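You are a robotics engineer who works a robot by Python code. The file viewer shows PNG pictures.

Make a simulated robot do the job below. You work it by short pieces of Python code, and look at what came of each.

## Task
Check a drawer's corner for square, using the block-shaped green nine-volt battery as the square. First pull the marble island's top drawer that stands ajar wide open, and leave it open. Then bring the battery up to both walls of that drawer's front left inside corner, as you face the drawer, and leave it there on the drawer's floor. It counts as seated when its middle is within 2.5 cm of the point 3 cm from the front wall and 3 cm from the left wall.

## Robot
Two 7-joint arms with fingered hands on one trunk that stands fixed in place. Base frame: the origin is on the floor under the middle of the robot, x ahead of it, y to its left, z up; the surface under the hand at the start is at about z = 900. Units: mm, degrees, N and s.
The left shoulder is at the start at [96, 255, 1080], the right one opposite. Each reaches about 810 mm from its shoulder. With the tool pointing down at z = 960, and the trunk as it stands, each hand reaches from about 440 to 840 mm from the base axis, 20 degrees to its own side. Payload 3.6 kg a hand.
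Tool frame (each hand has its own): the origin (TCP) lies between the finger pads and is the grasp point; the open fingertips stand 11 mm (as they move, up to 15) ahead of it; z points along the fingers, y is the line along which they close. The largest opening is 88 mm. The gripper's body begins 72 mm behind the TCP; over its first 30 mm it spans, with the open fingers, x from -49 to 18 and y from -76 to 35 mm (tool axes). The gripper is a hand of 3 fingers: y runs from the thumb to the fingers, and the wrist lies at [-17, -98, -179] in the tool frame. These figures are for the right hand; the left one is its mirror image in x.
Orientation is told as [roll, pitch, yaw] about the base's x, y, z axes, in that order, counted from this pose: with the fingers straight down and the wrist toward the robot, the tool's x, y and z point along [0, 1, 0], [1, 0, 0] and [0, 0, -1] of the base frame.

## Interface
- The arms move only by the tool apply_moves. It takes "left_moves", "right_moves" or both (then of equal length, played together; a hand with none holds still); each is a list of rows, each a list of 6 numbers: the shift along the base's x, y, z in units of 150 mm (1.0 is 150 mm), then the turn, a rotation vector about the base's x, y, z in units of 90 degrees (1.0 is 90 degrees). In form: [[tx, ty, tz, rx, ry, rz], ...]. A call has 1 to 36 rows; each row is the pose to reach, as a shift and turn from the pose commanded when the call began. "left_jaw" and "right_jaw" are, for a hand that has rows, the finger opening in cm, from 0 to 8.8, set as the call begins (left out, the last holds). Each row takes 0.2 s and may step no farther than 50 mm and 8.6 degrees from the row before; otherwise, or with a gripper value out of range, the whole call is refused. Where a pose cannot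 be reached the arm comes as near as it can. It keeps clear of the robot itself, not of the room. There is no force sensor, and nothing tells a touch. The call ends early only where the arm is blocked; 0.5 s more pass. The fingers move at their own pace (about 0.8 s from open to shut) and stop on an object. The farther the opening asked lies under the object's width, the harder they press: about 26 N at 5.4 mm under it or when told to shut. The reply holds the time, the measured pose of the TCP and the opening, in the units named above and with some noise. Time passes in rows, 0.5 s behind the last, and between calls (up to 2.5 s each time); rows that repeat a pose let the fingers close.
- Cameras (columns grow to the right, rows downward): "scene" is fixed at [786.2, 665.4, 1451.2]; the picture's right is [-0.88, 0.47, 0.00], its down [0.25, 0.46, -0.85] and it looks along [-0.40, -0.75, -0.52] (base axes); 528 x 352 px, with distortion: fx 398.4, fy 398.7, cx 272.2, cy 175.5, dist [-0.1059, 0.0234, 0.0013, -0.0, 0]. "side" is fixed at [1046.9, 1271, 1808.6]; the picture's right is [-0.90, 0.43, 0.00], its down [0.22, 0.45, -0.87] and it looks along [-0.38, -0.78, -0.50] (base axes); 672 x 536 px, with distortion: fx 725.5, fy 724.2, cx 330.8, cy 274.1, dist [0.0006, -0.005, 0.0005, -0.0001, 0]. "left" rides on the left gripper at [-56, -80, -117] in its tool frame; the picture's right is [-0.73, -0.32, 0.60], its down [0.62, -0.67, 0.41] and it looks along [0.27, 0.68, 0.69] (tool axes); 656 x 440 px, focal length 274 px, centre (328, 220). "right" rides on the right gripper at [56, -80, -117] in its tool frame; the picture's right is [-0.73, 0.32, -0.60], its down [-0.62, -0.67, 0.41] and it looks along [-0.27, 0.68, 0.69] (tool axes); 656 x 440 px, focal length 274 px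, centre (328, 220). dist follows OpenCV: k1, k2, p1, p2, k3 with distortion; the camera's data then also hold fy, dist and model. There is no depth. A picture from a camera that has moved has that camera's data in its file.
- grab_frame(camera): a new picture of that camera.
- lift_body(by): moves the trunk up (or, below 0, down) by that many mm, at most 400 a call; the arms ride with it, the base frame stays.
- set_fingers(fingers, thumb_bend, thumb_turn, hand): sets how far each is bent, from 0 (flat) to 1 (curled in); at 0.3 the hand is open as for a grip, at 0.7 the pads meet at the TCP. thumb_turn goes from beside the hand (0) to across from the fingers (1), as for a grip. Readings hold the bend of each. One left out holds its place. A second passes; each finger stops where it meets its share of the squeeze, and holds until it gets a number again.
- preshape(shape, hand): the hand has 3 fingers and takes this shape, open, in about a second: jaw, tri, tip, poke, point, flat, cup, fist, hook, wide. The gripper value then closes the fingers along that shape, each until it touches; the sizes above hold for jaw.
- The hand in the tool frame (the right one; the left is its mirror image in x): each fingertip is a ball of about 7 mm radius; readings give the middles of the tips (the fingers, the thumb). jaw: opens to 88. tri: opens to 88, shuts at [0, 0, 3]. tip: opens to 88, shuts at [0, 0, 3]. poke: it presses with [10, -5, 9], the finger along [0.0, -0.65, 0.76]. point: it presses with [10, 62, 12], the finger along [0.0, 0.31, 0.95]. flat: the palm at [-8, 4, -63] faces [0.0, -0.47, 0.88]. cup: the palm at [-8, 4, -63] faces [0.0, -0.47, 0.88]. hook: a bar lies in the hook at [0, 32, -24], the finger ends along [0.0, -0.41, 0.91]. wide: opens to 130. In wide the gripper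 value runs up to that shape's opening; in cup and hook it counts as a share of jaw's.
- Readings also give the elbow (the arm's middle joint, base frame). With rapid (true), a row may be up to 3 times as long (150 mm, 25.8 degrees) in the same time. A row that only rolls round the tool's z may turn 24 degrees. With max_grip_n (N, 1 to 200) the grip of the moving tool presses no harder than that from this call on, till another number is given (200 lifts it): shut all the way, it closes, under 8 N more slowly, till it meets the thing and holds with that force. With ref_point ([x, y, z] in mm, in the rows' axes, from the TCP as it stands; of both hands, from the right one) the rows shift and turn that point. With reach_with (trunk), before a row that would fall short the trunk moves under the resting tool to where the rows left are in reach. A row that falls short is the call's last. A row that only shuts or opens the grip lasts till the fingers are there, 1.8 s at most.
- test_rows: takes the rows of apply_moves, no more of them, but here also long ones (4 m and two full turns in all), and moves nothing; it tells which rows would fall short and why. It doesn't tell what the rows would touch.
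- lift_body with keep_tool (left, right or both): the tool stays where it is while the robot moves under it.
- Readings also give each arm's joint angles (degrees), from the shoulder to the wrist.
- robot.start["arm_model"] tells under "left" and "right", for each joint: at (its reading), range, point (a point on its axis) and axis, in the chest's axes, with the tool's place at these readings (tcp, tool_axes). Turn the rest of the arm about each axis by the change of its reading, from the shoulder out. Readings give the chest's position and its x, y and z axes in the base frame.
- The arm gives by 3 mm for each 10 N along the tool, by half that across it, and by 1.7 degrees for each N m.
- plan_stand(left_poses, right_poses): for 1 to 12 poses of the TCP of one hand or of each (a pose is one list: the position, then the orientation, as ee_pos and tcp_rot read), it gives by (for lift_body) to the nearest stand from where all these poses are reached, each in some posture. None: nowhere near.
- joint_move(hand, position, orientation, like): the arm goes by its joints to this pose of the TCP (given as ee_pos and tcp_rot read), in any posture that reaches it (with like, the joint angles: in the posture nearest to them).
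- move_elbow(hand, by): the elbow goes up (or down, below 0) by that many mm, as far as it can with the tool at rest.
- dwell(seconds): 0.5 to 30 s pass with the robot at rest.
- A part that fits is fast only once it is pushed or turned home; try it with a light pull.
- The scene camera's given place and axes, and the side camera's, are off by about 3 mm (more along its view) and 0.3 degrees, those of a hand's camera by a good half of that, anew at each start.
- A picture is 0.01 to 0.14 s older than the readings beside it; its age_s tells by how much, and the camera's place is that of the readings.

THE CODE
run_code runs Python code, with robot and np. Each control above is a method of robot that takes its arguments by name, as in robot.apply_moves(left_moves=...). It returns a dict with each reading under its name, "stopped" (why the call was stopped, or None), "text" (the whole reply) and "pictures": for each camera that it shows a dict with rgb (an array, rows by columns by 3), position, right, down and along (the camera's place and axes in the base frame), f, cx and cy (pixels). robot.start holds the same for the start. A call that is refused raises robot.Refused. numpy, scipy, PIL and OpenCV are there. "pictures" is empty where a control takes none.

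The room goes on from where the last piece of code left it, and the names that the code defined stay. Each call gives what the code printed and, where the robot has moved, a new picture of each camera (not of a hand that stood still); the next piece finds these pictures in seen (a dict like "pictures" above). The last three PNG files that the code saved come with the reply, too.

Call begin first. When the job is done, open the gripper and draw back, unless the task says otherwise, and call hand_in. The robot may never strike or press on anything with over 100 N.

Request:
begin()

```text
The code runs in /workdir/runs/start0.
time: 0.0
left_ee_pos: [515.5, 104.2, 1186.4]
left_tcp_rot: [0.0, 0.1, 0.0]
left_width: 87.5
left_shape: jaw
left_bend: [0.3, 0.3, 0.97]
left_fingertips: [[-9.5, 51.5, 2.9], [9.4, 51.3, 2.9], [-0.2, -51.2, 0.5]]
left_joint angles: [120.4, 22.0, -57.9, 95.1, 73.8, -115.5, 64.7]
left_elbow: [372.4, 349.3, 1192.1]
right_ee_pos: [437.0, -273.7, 1186.5]
right_tcp_rot: [-0.1, 0.2, 0.1]
right_width: 87.6
right_shape: jaw
right_bend: [0.3, 0.3, 0.97]
right_fingertips: [[9.6, 50.7, 2.8], [-10.2, 51.8, 2.7], [0.6, -51.5, 0.7]]
right_joint angles: [122.7, 54.0, -53.2, 114.2, 91.1, -115.4, 57.4]
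right_elbow: [277.3, -493.0, 1171.8]
trunk travel left (down, up): [-225.0, 532.0]
chest position: [79.3, 0.1, 1083.3]
chest axes: [[0.9794, 0.0003, -0.2018], [-0.0002, 1.0, 0.0006], [0.2018, -0.0005, 0.9794]]
at 0 s; pictures: scene, right, left, side
```

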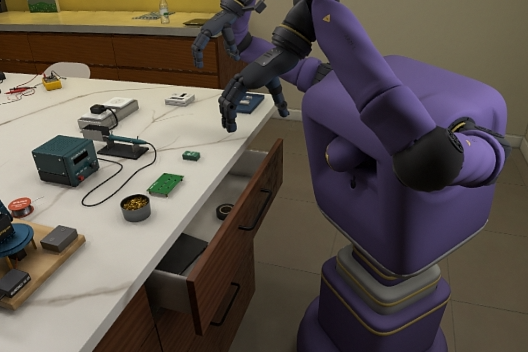

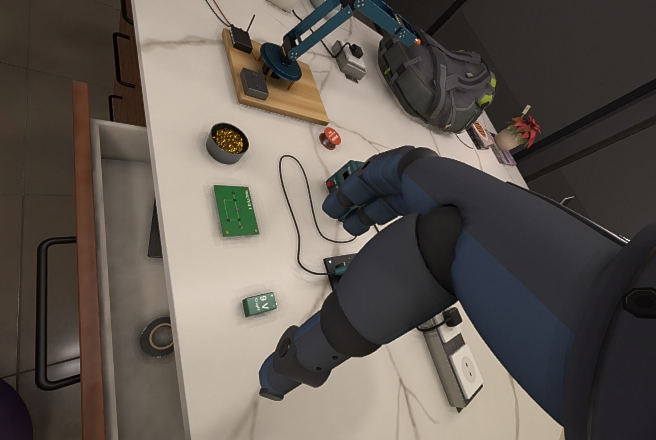

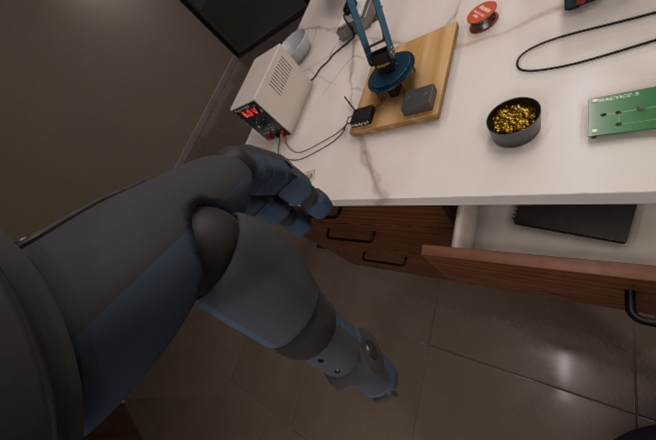

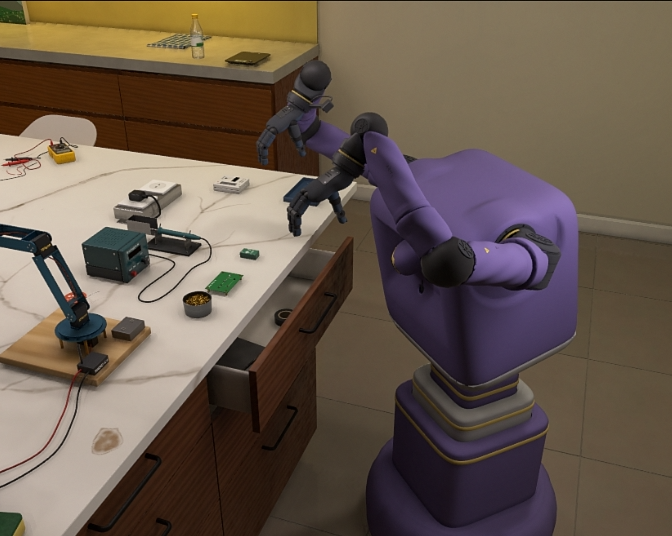

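```python
import cv2, json
from PIL import Image
S=robot.start
print(S.keys())
for k,v in S['pictures'].items():
    print(k,{a:(b if a!='rgb' else b.shape) for a,b in v.items()})
print(S['arm_model'])
print(S['text'])
def save(p,name,scale=2,crop=None):
    im=p['rgb'] if isinstance(p,dict) else p
    if crop: im=im[crop[1]:crop[3],crop[0]:crop[2]]
    im=cv2.resize(np.ascontiguousarray(im),None,fx=scale,fy=scale,interpolation=cv2.INTER_CUBIC)
    Image.fromarray(im).save(name)
P0=S['pictures']
save(P0['scene'],'a.png',4,(100,100,330,352))
save(P0['side'],'b.png',4,(160,200,400,480))
save(P0['right'],'c.png',3,(0,60,340,440))
```

```text
dict_keys(['stopped', 'text', 'time', 'left_ee_pos', 'left_tcp_rot', 'left_width', 'left_shape', 'left_bend', 'left_fingertips', 'left_joint angles', 'left_elbow', 'right_ee_pos', 'right_tcp_rot', 'right_width', 'right_shape', 'right_bend', 'right_fingertips', 'right_joint angles', 'right_elbow', 'trunk travel left (down, up)', 'chest position', 'chest axes', 'pictures', 'arm_model'])
scene {'position': array([ 786.2,  665.4, 1451.2]), 'right': array([-0.8815,  0.4721,  0.    ]), 'down': array([ 0.2454,  0.4582, -0.8543]), 'along': array([-0.4034, -0.7531, -0.5197]), 'f': 398.4, 'cx': 272.2, 'cy': 175.5, 'fy': 398.7, 'dist': array([-0.1059,  0.0234,  0.0013, -0.    ,  0.    ]), 'model': 'radial', 'age_s': 0.111, 'rgb': (352, 528, 3)}
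right {'position': array([ 357.2, -214.7, 1303.3]), 'right': array([ 0.3203, -0.734 ,  0.5989]), 'down': array([-0.665 , -0.6245, -0.4098]), 'along': array([ 0.6747, -0.2671, -0.6881]), 'f': 273.5, 'cx': 328.0, 'cy': 220.0, 'age_s': 0.124, 'rgb': (440, 656, 3)}
left {'position': array([ 435. ,   50.1, 1304. ]), 'right': array([-0.3182, -0.7352, -0.5986]), 'down': array([-0.666 ,  0.6227, -0.4107]), 'along': array([ 0.6746,  0.2681, -0.6878]), 'f': 273.5, 'cx': 328.0, 'cy': 220.0, 'age_s': 0.112, 'rgb': (440, 656, 3)}
side {'position': array([1046.9, 1271. , 1808.6]), 'right': array([-0.901 ,  0.4338,  0.    ]), 'down': array([ 0.2157,  0.4479, -0.8677]), 'along': array([-0.3764, -0.7818, -0.4971]), 'f': 725.5, 'cx': 330.8, 'cy': 274.1, 'fy': 724.2, 'dist': array([ 0.0006, -0.005 ,  0.0005, -0.0001,  0.    ]), 'model': 'radial', 'age_s': 0.134, 'rgb': (536, 672, 3)}
{'left': {'at': [120.41, 21.97, -57.88, 95.14, 73.8, -115.52, 64.68], 'range': [[-66.0, 170.0], [-23.0, 147.0], [-147.0, 147.0], [2.0, 144.0], [-164.0, 164.0], [-115.0, 115.0], [-172.0, 172.0]], 'point': [[15.7, 187.2, 0.2], [15.7, 255.3, 0.2], [90.4, 290.3, 44.4], [264.8, 349.1, 165.6], [281.5, 282.8, 233.9], [267.8, 123.1, 346.4], [309.2, 123.1, 310.2]], 'axis': [[-0.0001, -1.0, 0.0006], [-0.5095, 0.0006, 0.8605], [-0.798, -0.3743, -0.4723], [0.6026, -0.4935, -0.6271], [0.0698, 0.8155, -0.5746], [-0.5953, -0.4281, -0.68], [-0.7525, 0.0002, 0.6586]], 'slides': [False, False, False, False, False, False, False], 'tcp': [400.2, 106.3, 191.2], 'tool_axes': [[-0.0002, 1.0, -0.0005], [0.9788, 0.0003, 0.2046], [0.2046, -0.0005, -0.9788]]}, 'right': {'at': [122.69, 53.97, -53.25, 114.24, 91.06, -115.42, 57.44], 'range': [[-66.0, 170.0], [-23.0, 147.0], [-147.0, 147.0], [2.0, 144.0], [-164.0, 164.0], [-115.0, 115.0],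 [-172.0, 172.0]], 'point': [[15.7, -185.9, 0.4], [15.7, -254.0, 0.5], [61.9, -329.6, 30.4], [176.1, -492.5, 125.2], [191.5, -438.1, 203.6], [190.9, -288.8, 330.4], [232.3, -288.8, 294.2]], 'axis': [[-0.0001, -1.0, 0.0006], [0.5434, -0.0006, -0.8395], [0.4937, -0.8086, 0.3201], [-0.8416, -0.3516, 0.4099], [-0.0031, 0.7622, 0.6474], [0.5556, -0.5369, 0.6349], [0.7523, -0.0005, -0.6588]], 'slides': [False, False, False, False, False, False, False], 'tcp': [323.3, -272.2, 175.2], 'tool_axes': [[-0.0006, 1.0, -0.0014], [0.9789, 0.0009, 0.2044], [0.2044, -0.0013, -0.9789]]}}
time: 0.0
left_ee_pos: [515.5, 104.2, 1186.4]
left_tcp_rot: [0.0, 0.1, 0.0]
left_width: 87.5
left_shape: jaw
left_bend: [0.3, 0.3, 0.97]
left_fingertips: [[-9.5, 51.5, 2.9], [9.4, 51.3, 2.9], [-0.2, -51.2, 0.5]]
left_joint angles: [120.4, 22.0, -57.9, 95.1, 73.8, -115.5, 64.7]
left_elbow: [372.4, 349.3, 1192.1]
right_ee_pos: [437.0, -273.7, 1186.5]
right_tcp_rot: [-0.1, 0.2, 0.1]
right_width: 87.6
right_shape: jaw
right_bend: [0.3, 0.3, 0.97]
right_fingertips: [[9.6, 50.7, 2.8], [-10.2, 51.8, 2.7], [0.6, -51.5, 0.7]]
right_joint angles: [122.7, 54.0, -53.2, 114.2, 91.1, -115.4, 57.4]
right_elbow: [277.3, -493.0, 1171.8]
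trunk travel left (down, up): [-225.0, 532.0]
chest position: [79.3, 0.1, 1083.3]
chest axes: [[0.9794, 0.0003, -0.2018], [-0.0002, 1.0, 0.0006], [0.2018, -0.0005, 0.9794]]
at 0 s; pictures: a.png, b.png, c.png
```

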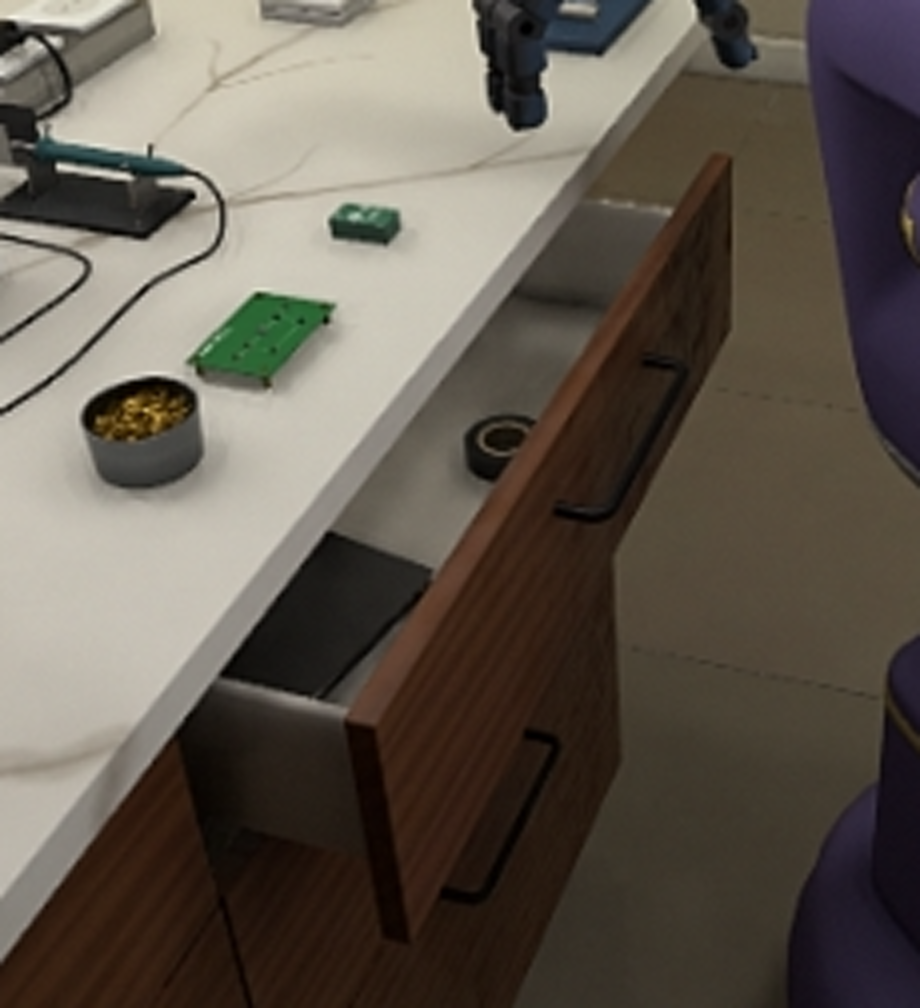

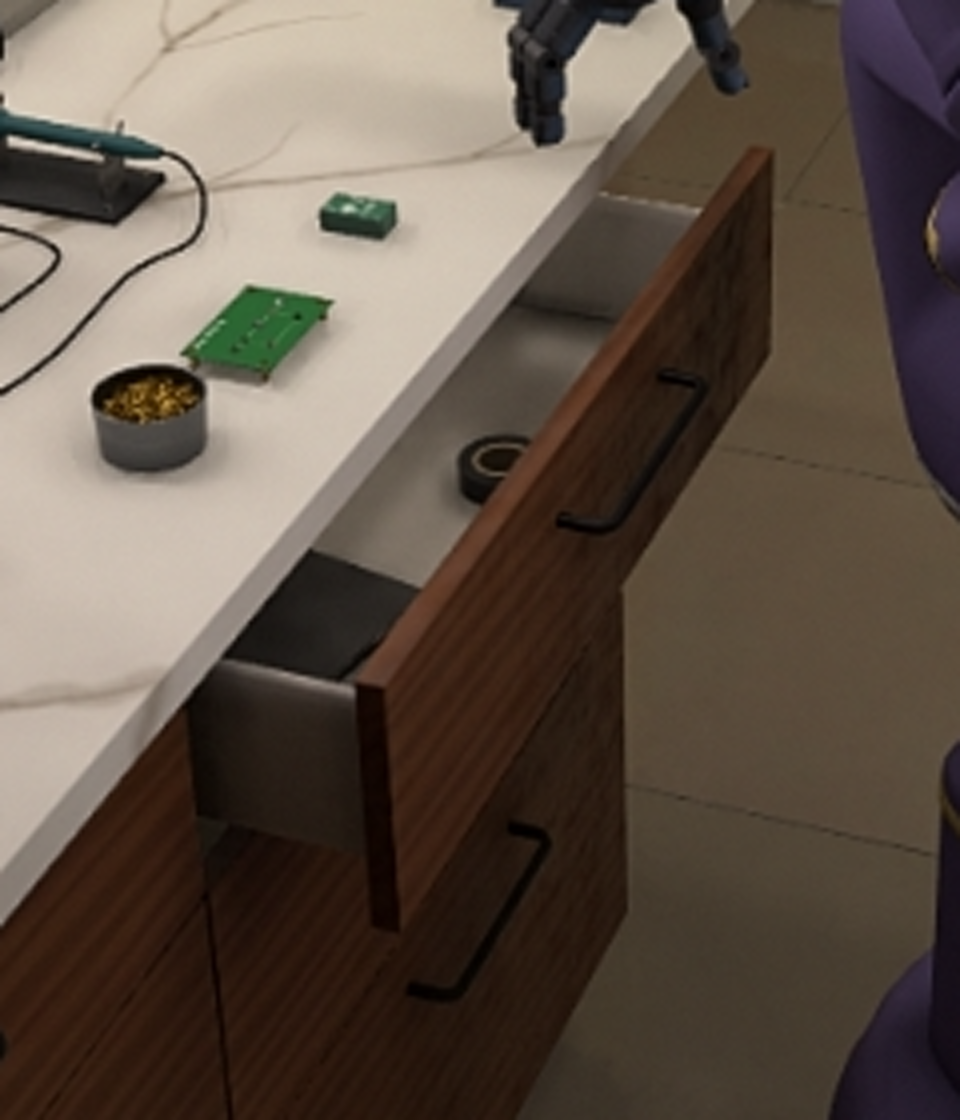

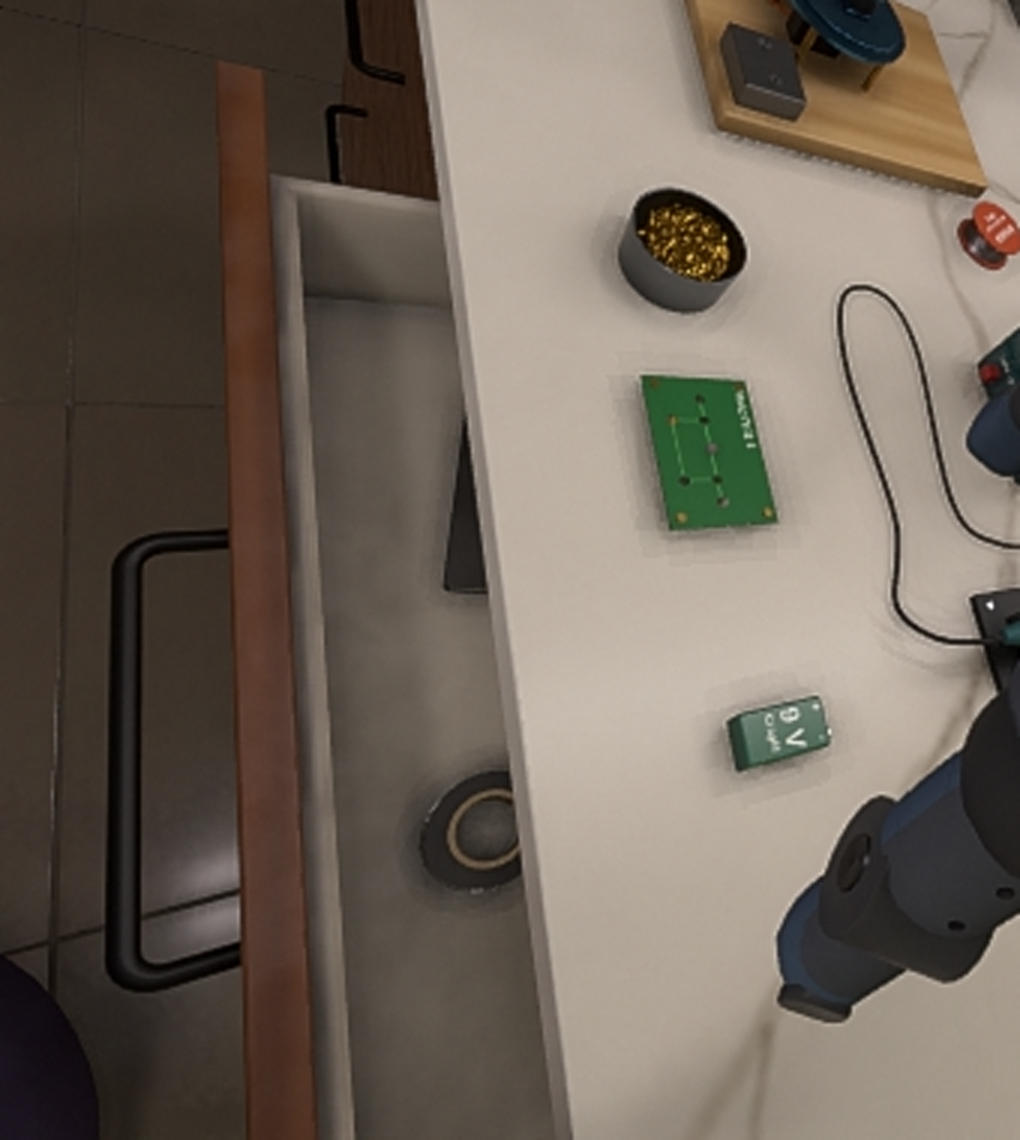

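```python
from scipy.spatial.transform import Rotation as Rot
def ray(p,uv):
    K=np.array([[p['f'],0,p['cx']],[0,p.get('fy',p['f']),p['cy']],[0,0,1.]])
    d=p.get('dist',np.zeros(5))
    n=cv2.undistortPoints(np.array([[uv]],float),K,np.array(d,float)).ravel()
    v=n[0]*np.array(p['right'])+n[1]*np.array(p['down'])+np.array(p['along'])
    return np.array(p['position'],float),v/np.linalg.norm(v)
def proj(p,X):
    X=np.atleast_2d(np.array(X,float))-p['position']
    R=np.array([p['right'],p['down'],p['along']])
    Xc=X@R.T
    K=np.array([[p['f'],0,p['cx']],[0,p.get('fy',p['f']),p['cy']],[0,0,1.]])
    d=np.array(p.get('dist',np.zeros(5)),float)
    return cv2.projectPoints(Xc,np.zeros(3),np.zeros(3),K,d)[0].reshape(-1,2)
def tri(*obs):
    A=np.zeros((3,3));b=np.zeros(3);rs=[]
    for p,uv in obs:
        o,v=ray(p,uv);M=np.eye(3)-np.outer(v,v);A+=M;b+=M@o;rs.append((o,M))
    X=np.linalg.solve(A,b)
    return X.round(1),[round(float(np.linalg.norm(M@(X-o))),1) for o,M in rs]
def onz(p,uv,z):
    o,v=ray(p,uv);return (o+v*(z-o[2])/v[2]).round(1)
def onx(p,uv,x):
    o,v=ray(p,uv);return (o+v*(x-o[0])/v[0]).round(1)
def uc(uv,scale,org): return ((uv[0]+.5)/scale-.5+org[0],(uv[1]+.5)/scale-.5+org[1])
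sc=lambda *uv:(P0['scene'],uc(uv,4,(100,100)))
sd=lambda *uv:(P0['side'],uc(uv,4,(160,200)))
rt=lambda *uv:(P0['right'],uc(uv,3,(0,60)))
lf=lambda *uv:(P0['left'],uv)
print('front top left outer',tri(sc(378,727),sd(386,688),rt(218,62),lf(422,254)))
print('front top left inner',tri(sc(346,720),sd(357,683),rt(262,69),lf(423,245)))
print('front top right outer',tri(sc(733,158),sd(774,150)))
print('front bottom left outer',tri(sc(411,942),sd(401,931)))
print('battery top',tri(sc(366,214),sd(358,207),rt(785,728)))
print('handle left bend',tri(sc(603,515),sd(610,527),rt(130,550)))
print('handle right bend',tri(sc(682,368),sd(702,380),rt(125,975)))
print('handle left root',tri(sc(558,510),sd(561,519)))
print('handle right root',tri(sc(646,359),sd(662,374)))
print('tape',tri(sc(505,437),sd(499,459),rt(490,828)))
print('pcb corner',tri(sc(333,304),sd(333,299),rt(669,529)))
print('inside corner top',tri(rt(298,194),lf(472,249)))
for uv in [(416,0),(490,590),(560,1130),(430,0),(503,590),(574,1130)]:
    print(uv,onz(*rt(*uv),900))
save(P0['left'],'a.png',4,(400,150,656,340))
```

```text
front top left outer (array([657.9,  95.4, 865.4]), [2.8, 2.1, 0.9, 2.5])
front top left inner (array([670.5,  84.7, 865.9]), [2.4, 2.2, 1.1, 2.0])
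front top right outer (array([ 121.8, -491.6,  799. ]), [0.9, 0.9])
front bottom left outer (array([662.3, 112.7, 713.6]), [0.0, 0.0])
battery top (array([ 516.2, -325.4,  919.2]), [2.3, 2.3, 0.1])
handle left bend (array([460.6, -54.3, 817.7]), [2.7, 2.2, 0.6])
handle right bend (array([ 339.3, -176.1,  820.9]), [3.8, 3.1, 1.1])
handle left root (array([502.1, -30. , 852.4]), [1.1, 1.1])
handle right root (array([ 368.1, -177.1,  834.7]), [2.2, 2.2])
tape (array([ 449.8, -255.6,  745.3]), [2.0, 1.9, 1.4])
pcb corner (array([ 570.5, -224. ,  914.6]), [4.2, 3.4, 1.8])
inside corner top (array([624.9,  26.4, 858.2]), [3.8, 3.8])
(416, 0) [750.8  69.4 900. ]
(490, 590) [ 500.8 -180.8  900. ]
(560, 1130) [ 352.  -330.9  900. ]
(430, 0) [758.1  66.9 900. ]
(503, 590) [ 503.9 -184.8  900. ]
(574, 1130) [ 353.6 -335.6  900. ]
at 0 s; pictures: a.png
```

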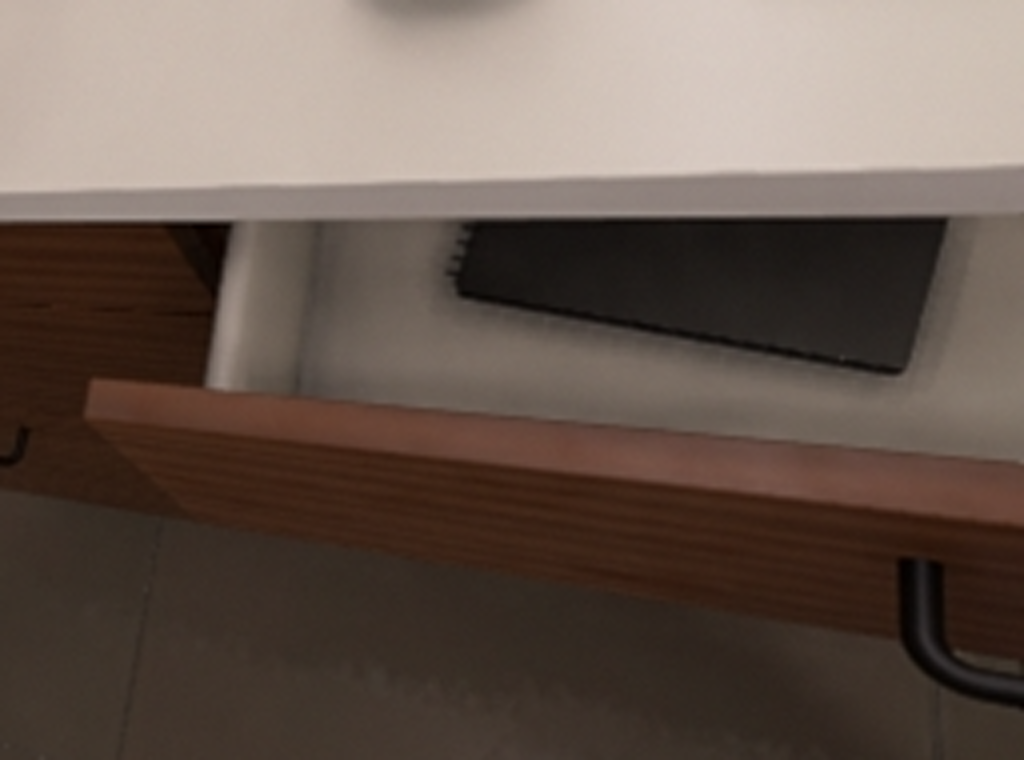

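```python
U=np.array([1,1,0])/2**.5; N=np.array([-1,1,0])/2**.5; Z=np.array([0,0,1.])
def D(u,n,z): return u*U+n*N+z*Z
def toD(X): X=np.array(X);return np.array([X@U,X@N,X[2]]).round(1)
def draw(p,segs,name,scale=2,crop=None):
    im=p['rgb']
    ox,oy=0,0
    if crop: im=im[crop[1]:crop[3],crop[0]:crop[2]];ox,oy=crop[:2]
    im=cv2.resize(np.ascontiguousarray(im),None,fx=scale,fy=scale,interpolation=cv2.INTER_CUBIC)
    for s in segs:
        pts,col=s
        q=(proj(p,np.array(pts,float))-[ox,oy]+.5)*scale-.5
        if len(q)==1: cv2.circle(im,tuple(int(round(t)) for t in q[0]),3,col,-1)
        for a,b in zip(q[:-1],q[1:]): cv2.line(im,tuple(int(round(t)) for t in a),tuple(int(round(t)) for t in b),col,1,cv2.LINE_AA)
    Image.fromarray(im).save(name)
segs=[([[0,0,z]],(255,255,0)) for z in range(0,1300,100)]
for n in (-398,-298,-198):
    segs.append(([D(533,n,865),D(-190,n,865),D(-190,n,713),D(533,n,713),D(533,n,865)],(0,255,0)))
draw(P0['side'],segs,'a.png',2,(160,100,672,536))
draw(P0['scene'],segs,'b.png',2.5,(100,0,528,352))
for X in [(657.9,95.4,865.4),(516.2,-325.4,919.2),(460.6,-54.3,817.7),(339.3,-176.1,820.9),(449.8,-255.6,745.3)]: print(toD(X))
print(toD(onz(*sc(733,158),865)),toD(onz(*sd(774,150),865)))
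```

```text
[ 532.7 -397.7  865.4]
[ 134.9 -595.1  919.2]
[ 287.3 -364.1  817.7]
[ 115.4 -364.4  820.9]
[ 137.3 -498.8  745.3]
[-129.6 -397.7  865. ] [-138.8 -395.9  865. ]
at 0 s; pictures: a.png, b.png
```

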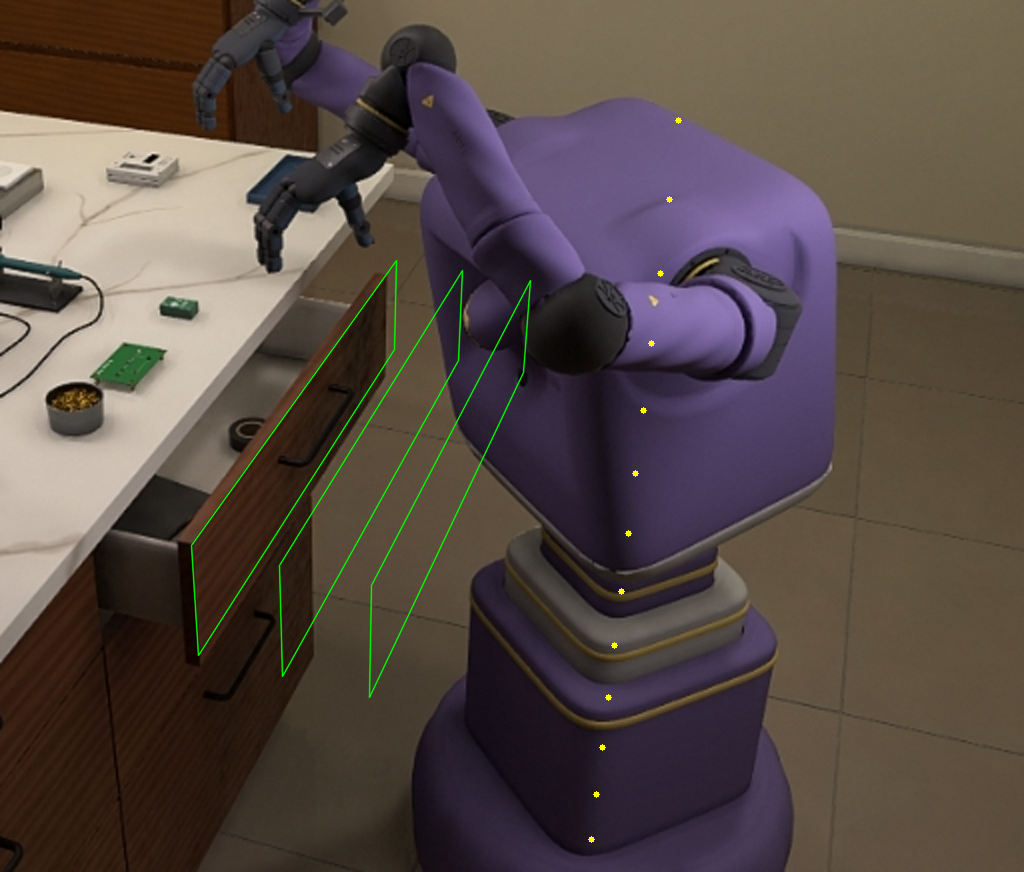

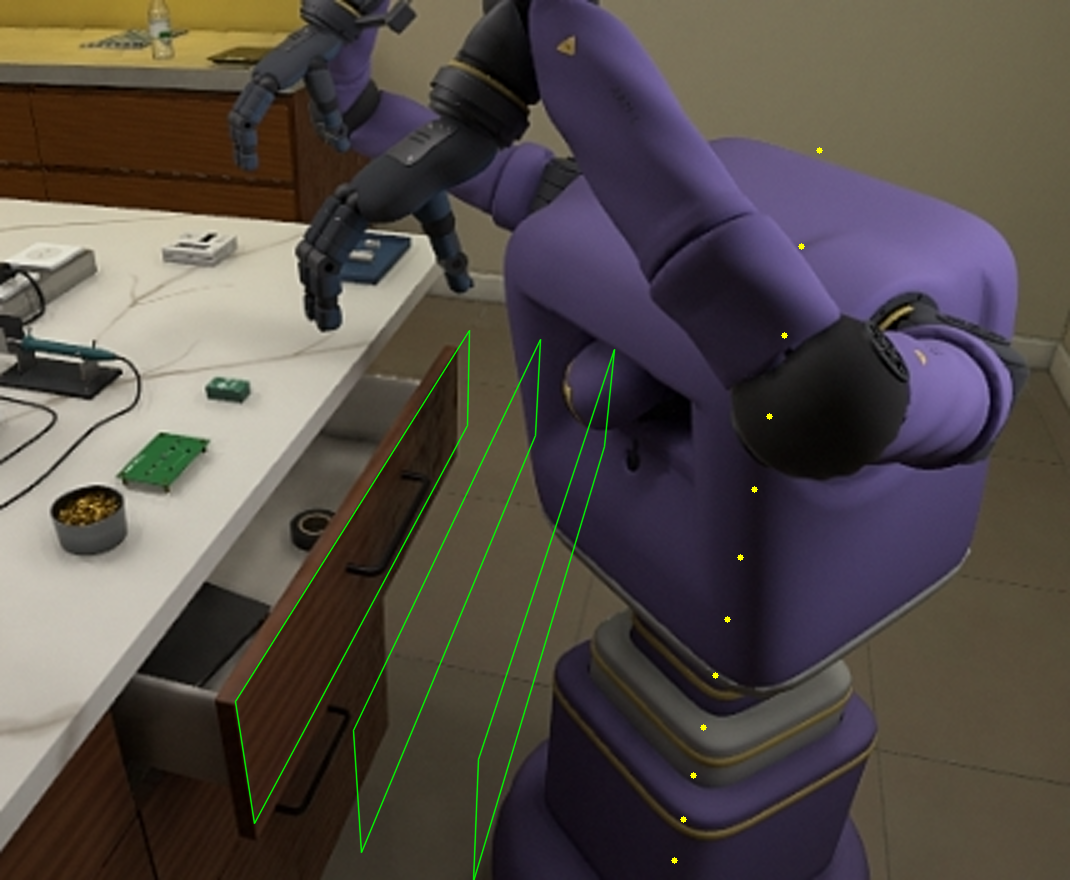

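```python
sd2=lambda *uv:(P0['side'],uc(uv,2,(160,100)))
sc2=lambda *uv:(P0['scene'],uc(uv,2.5,(100,0)))
print('chest bottom FL',tri(sd2(625,578),sc2(765,692)))
print('chest bottom BL',tri(sd2(830,468),sc2(968,552)))
print('chest bottom FR',tri(sd2(465,440),sc2(555,528)))
print('grey FL',tri(sd2(612,657),sc2(718,760)))
print('purple FL',tri(sd2(600,724),sc2(700,834)))
def show(r):
    print({k:v for k,v in r.items() if k not in('pictures','text','arm_model')})
r=robot.lift_body(by=220);print(r['text'])
```

```text
chest bottom FL (array([163.5, 204.1, 729.5]), [1.9, 1.9])
chest bottom BL (array([-137.1,  198.9,  791. ]), [0.1, 0.1])
chest bottom FR (array([ 198.3, -115.6,  740.3]), [1.2, 1.2])
grey FL (array([100.6, 118.7, 511.2]), [1.3, 1.3])
purple FL (array([135.9, 149.8, 432. ]), [4.7, 4.7])
time: 3.5
left_ee_pos: [516.7, 104.8, 1405.8]
left_tcp_rot: [0.0, 0.0, 0.0]
left_width: 87.5
left_shape: jaw
left_bend: [0.3, 0.3, 0.97]
left_fingertips: [[-9.5, 51.5, 2.9], [9.4, 51.3, 2.9], [-0.2, -51.2, 0.5]]
left_joint angles: [105.1, 15.4, -51.1, 82.1, 59.2, -115.3, 51.4]
left_elbow: [331.9, 316.4, 1386.6]
right_ee_pos: [438.3, -274.6, 1405.5]
right_tcp_rot: [-0.2, 0.1, 0.0]
right_width: 87.6
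right_shape: jaw
right_bend: [0.3, 0.3, 0.97]
right_fingertips: [[9.6, 50.7, 2.8], [-10.2, 51.8, 2.7], [0.6, -51.5, 0.7]]
right_joint angles: [106.4, 47.5, -49.7, 104.6, 79.5, -115.4, 49.1]
right_elbow: [251.8, -468.7, 1377.4]
trunk travel left (down, up): [-445.0, 312.0]
chest position: [19.5, -0.4, 1302.5]
chest axes: [[0.999, 0.0, -0.0456], [0.0, 1.0, 0.0006], [0.0456, -0.0006, 0.999]]
at 3 s; pictures: scene, right, left, side
```

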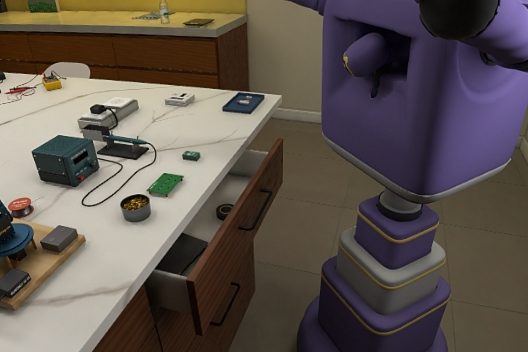

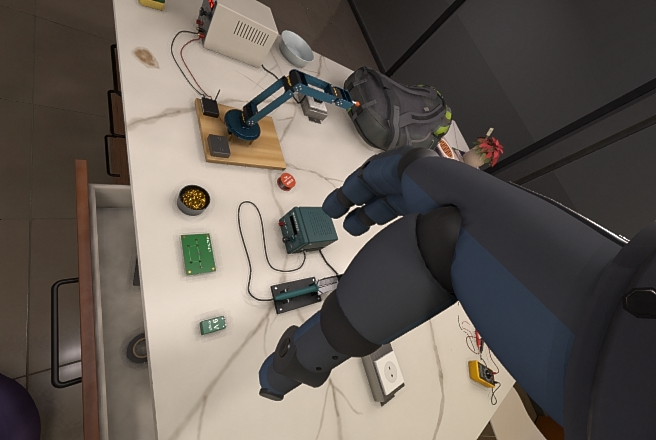

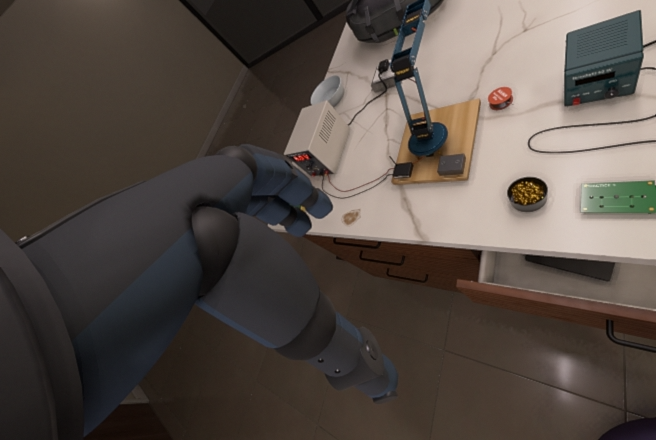

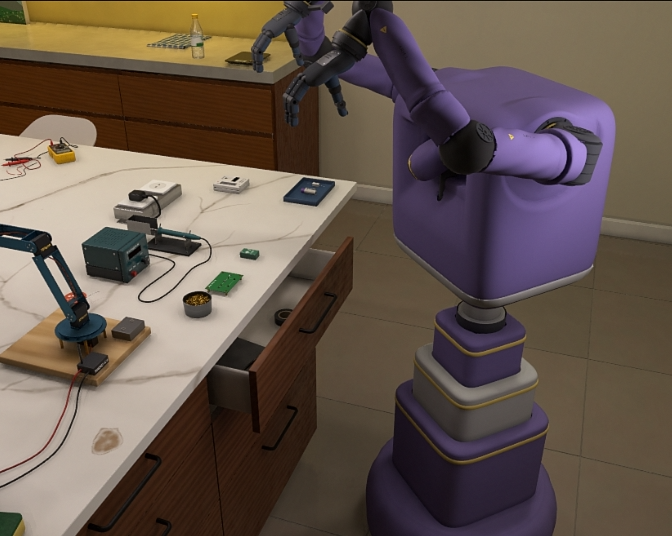

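```python
P1=dict(seen)
R0=np.array([[0,1,0],[1,0,0],[0,0,-1.]]).T
def rpy2R(a): return Rot.from_euler('xyz',a,degrees=True).as_matrix()@R0
def R2rpy(R): return Rot.from_matrix(R@R0.T).as_euler('xyz',degrees=True)
def rot(ax,deg): return Rot.from_rotvec(np.array(ax,float)/np.linalg.norm(ax)*np.radians(deg)).as_matrix()
last=r
cmd={}
def meas(h,r=None):
    r=r or last
    return np.array(r[h+'_ee_pos'],float),rpy2R(r[h+'_tcp_rot'])
def sync(h=None):
    for k in ([h] if h else ['left','right']): cmd[k]=meas(k)
sync()
def mkrows(h,wps,step=40,astep=7,start=None):
    p0,Ra=start or cmd[h]; rows=[];poses=[]; p,R=p0,Ra
    for q,Q in wps:
        q=np.array(q,float); Q=R if Q is None else Q
        rv=Rot.from_matrix(Q@R.T).as_rotvec()
        n=max(1,int(np.ceil(max(np.linalg.norm(q-p)/step,np.degrees(np.linalg.norm(rv))/astep)-1e-6)))
        for i in range(1,n+1):
            pi=p+(q-p)*i/n; Ri=Rot.from_rotvec(rv*i/n).as_matrix()@R
            rows.append(list((pi-p0)/150)+list(Rot.from_matrix(Ri@Ra.T).as_rotvec(degrees=True)/90)); poses.append((pi,Ri))
        p,R=q,Q
    return [[float(x) for x in r_] for r_ in rows],poses
def status(h):
    p,R=meas(h)
    e=Rot.from_matrix(R@cmd[h][1].T).as_rotvec(degrees=True)
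    print(h,'t',last['time'],'pos',p,'D',toD(p),'rpy',last[h+'_tcp_rot'],'errD',toD(p-cmd[h][0]),'rerr',e.round(1),'w',last[h+'_width'],'J',last[h+'_joint angles'],'elbow',last[h+'_elbow'],'chest',last['chest position'],'stopped',last['stopped'])
def go(h,wps,jaw=None,step=40,astep=7,hold=0,**kw):
    global last
    rows,poses=mkrows(h,wps,step,astep)
    if hold: rows+= [rows[-1]]*hold; poses+=[poses[-1]]*hold
    assert len(rows)<=36,len(rows)
    a={h+'_moves':rows}
    if jaw is not None: a[h+'_jaw']=jaw
    last=robot.apply_moves(**a,**kw)
    cmd[h]=poses[-1]
    status(h)
    if last['stopped']:
        print(last['text']); sync(h)
    return last
def test(h,wps,step=1000,astep=1000):
    rows,_=mkrows(h,wps,step,astep)
    t=robot.test_rows(**{h+'_moves':rows}); print(t['text']); return t
Rd=rpy2R([0,0,-45])
print(Rd.round(2))
for tilt in (0,-15,-29,15):
    R=rot(U,-tilt)@Rd
    print('tilt',tilt,'z',R[:,2].round(2),'wrist D',toD(R@[17,-98,-179]))
    test('left',[(D(245,-364,1000),R),(D(245,-364,819),R)]+[(D(245,n,819),R) for n in range(-340,-119,20)])
```

```text
[[ 0.71  0.71  0.  ]
 [ 0.71 -0.71  0.  ]
 [ 0.    0.   -1.  ]]
tilt 0 z [ 0.  0. -1.] wrist D [ 17.  98. 179.]
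every row is in reach
left fingertips at the last pose, as now bent (base frame): [[285.0, 46.0, 818.0], [299.0, 60.0, 818.0], [220.0, 125.0, 820.0]]
tilt -15 z [-0.18  0.18 -0.97] wrist D [ 17.   48.3 198.3]
every row is in reach
left fingertips at the last pose, as now bent (base frame): [[283.0, 48.0, 805.0], [297.0, 62.0, 805.0], [221.0, 124.0, 833.0]]
tilt -29 z [-0.34  0.34 -0.87] wrist D [ 17.   -1.1 204.1]
every row is in reach
left fingertips at the last pose, as now bent (base frame): [[279.0, 52.0, 794.0], [293.0, 66.0, 794.0], [224.0, 121.0, 845.0]]
tilt 15 z [ 0.18 -0.18 -0.97] wrist D [ 17.  141.  147.5]
every row is in reach
left fingertips at the last pose, as now bent (base frame): [[284.0, 47.0, 831.0], [298.0, 61.0, 831.0], [221.0, 124.0, 807.0]]
at 3 s; pictures: scene, side
```

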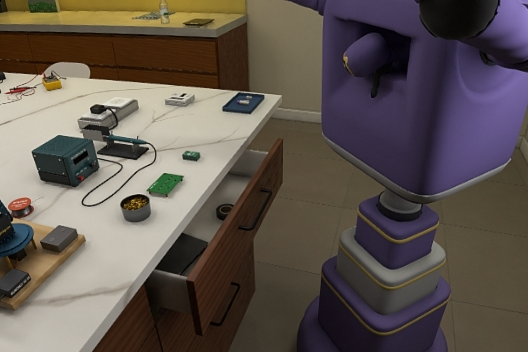

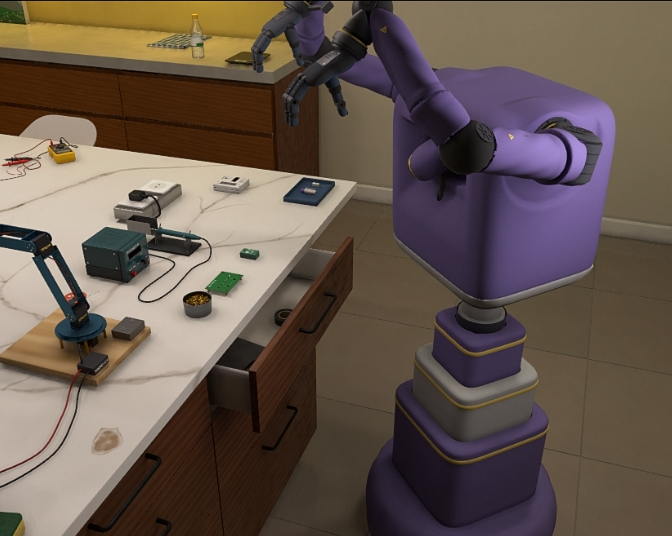

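```python
go('left',[(D(245,-364,1150),Rd),(D(245,-364,1000),Rd)])
```

```text
left t 7.1 pos [ 427.4  -83.2 1000.7] D [ 243.4 -361.  1000.7] rpy [0.2, -0.1, -44.9] errD [-1.6  3.   0.7] rerr [ 0.1 -0.2  0.1] w 87.5 J [70.6, 11.0, -87.8, 99.0, 41.4, -64.8, 48.2] elbow [326.0, 286.1, 1186.9] chest [19.2, -0.7, 1302.0] stopped None
at 7 s; pictures: scene, left, side
```

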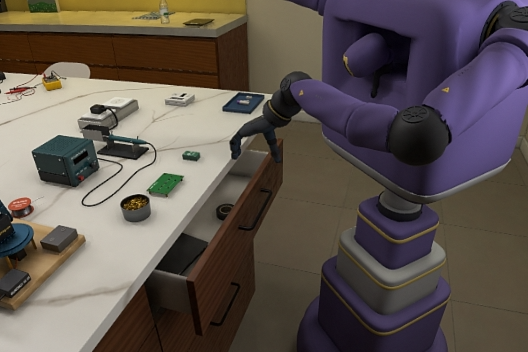

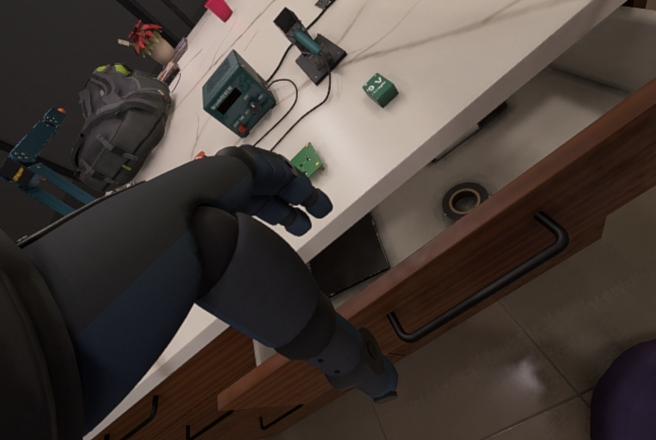

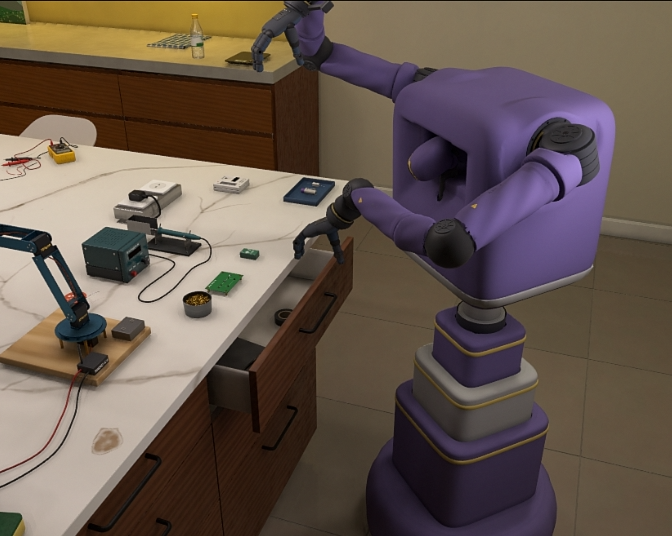

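```python
P2=dict(seen)
def fitline_n_z(obs):
    # line along U: find (n,z) from pixels on it
    A=[];b=[]
    for p,uv in obs:
        o,v=ray(p,uv); o2=np.array([o@N,o[2]]); v2=np.array([v@N,v[2]]); v2/=np.linalg.norm(v2)
        m=np.array([-v2[1],v2[0]]);A.append(m);b.append(m@o2)
    A=np.array(A);b=np.array(b);x=np.linalg.lstsq(A,b,rcond=None)[0]
    return x.round(1),(A@x-b).round(1)
segs=[([D(533,-398,865),D(-134,-398,865),D(-134,-398,705),D(533,-398,705),D(533,-398,865)],(0,255,0)),
([D(533,-416,865),D(-134,-416,865)],(0,255,0)),
([D(290,-398,819),D(290,-364,819),D(110,-364,819),D(110,-398,819)],(255,255,0))]
draw(P2['left'],segs,'a.png',3,(300,60,656,400))
draw(P0['right'],segs,'b.png',3,(0,60,340,440))
draw(P2['side'],segs,'c.png',4,(160,200,400,480))
```

```text
at 7 s; pictures: a.png, b.png, c.png
```

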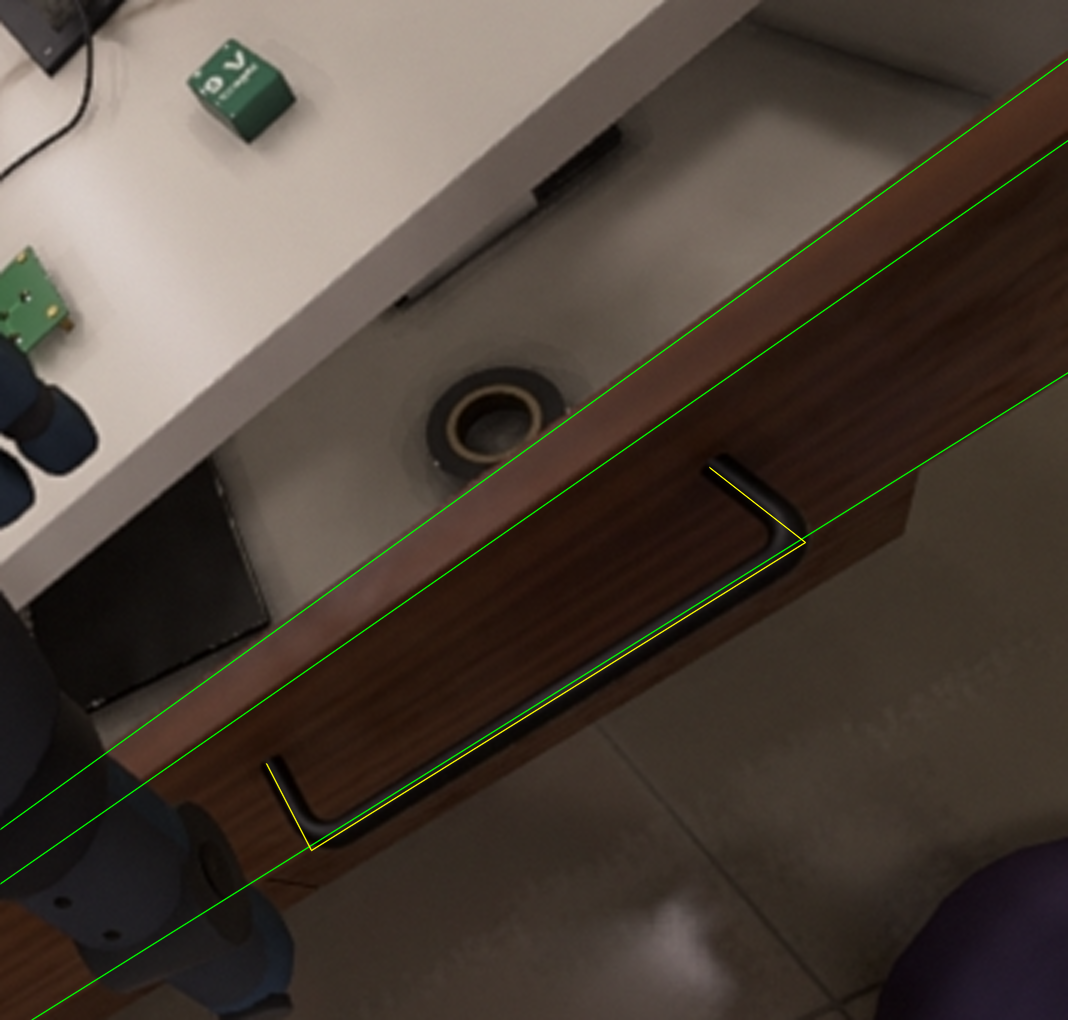

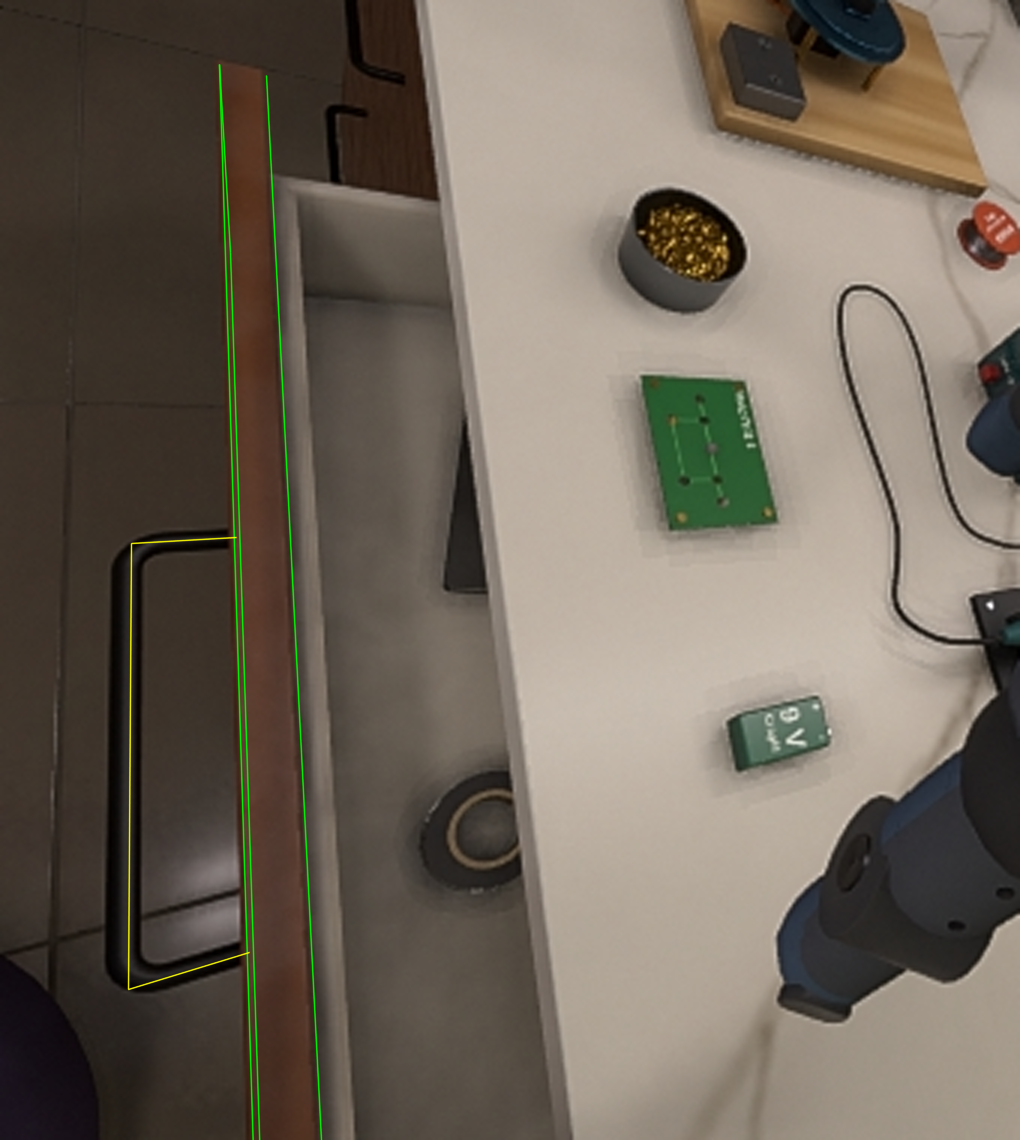

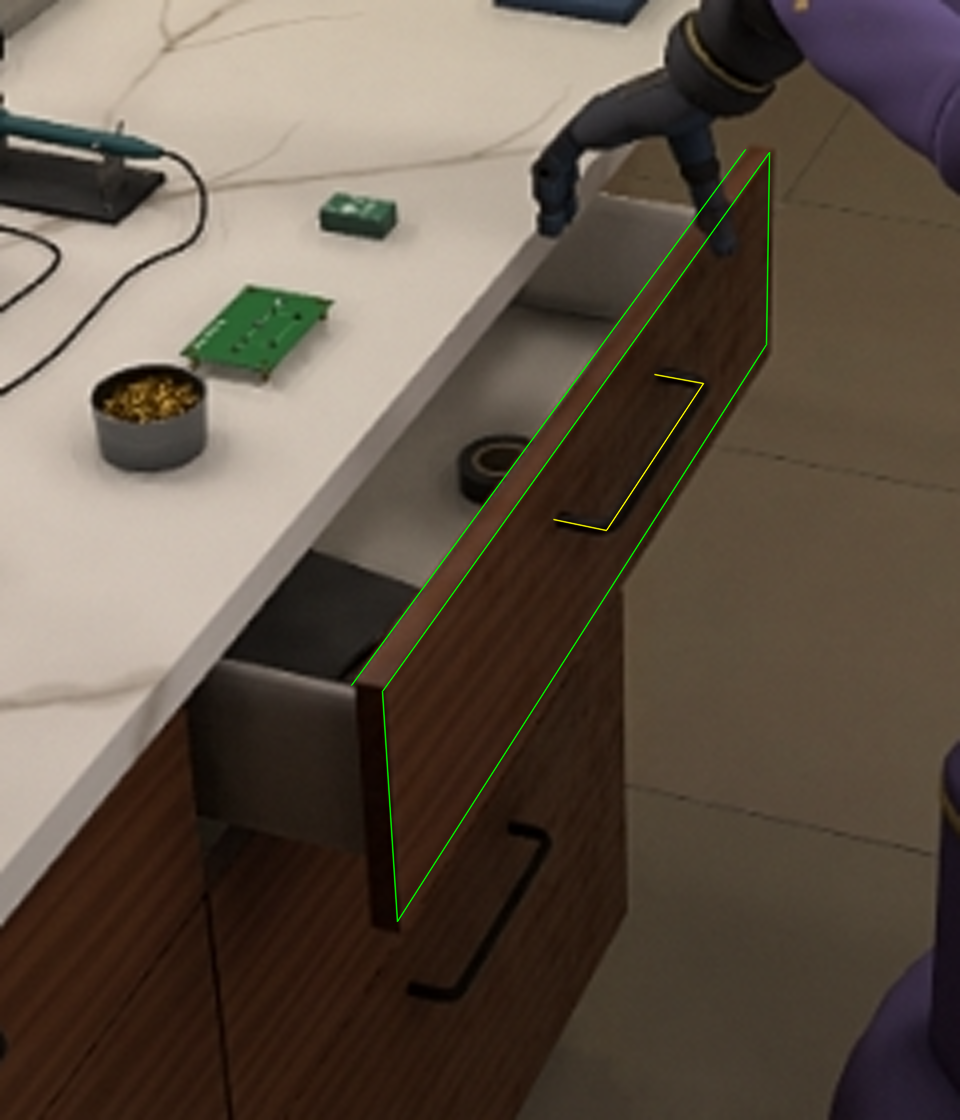

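```python
go('left',[(D(400,-440,1010),Rd)])
P3=dict(left=last['pictures'].get('left')) if last['pictures'] else None
save(P0['right'],'a.png',10,(60,70,160,170))
```

```text
left t 8.6 pos [ 592.9  -27.9 1014.4] D [ 399.5 -439.  1014.4] rpy [-0.1, 0.2, -45.1] errD [-0.5  1.   4.4] rerr [ 0.1  0.2 -0.1] w 87.5 J [75.7, 7.7, -81.6, 61.7, 66.2, -50.8, 10.5] elbow [337.5, 266.6, 1216.0] chest [19.6, -0.8, 1302.8] stopped None
at 9 s; pictures: scene, left, side, a.png
```

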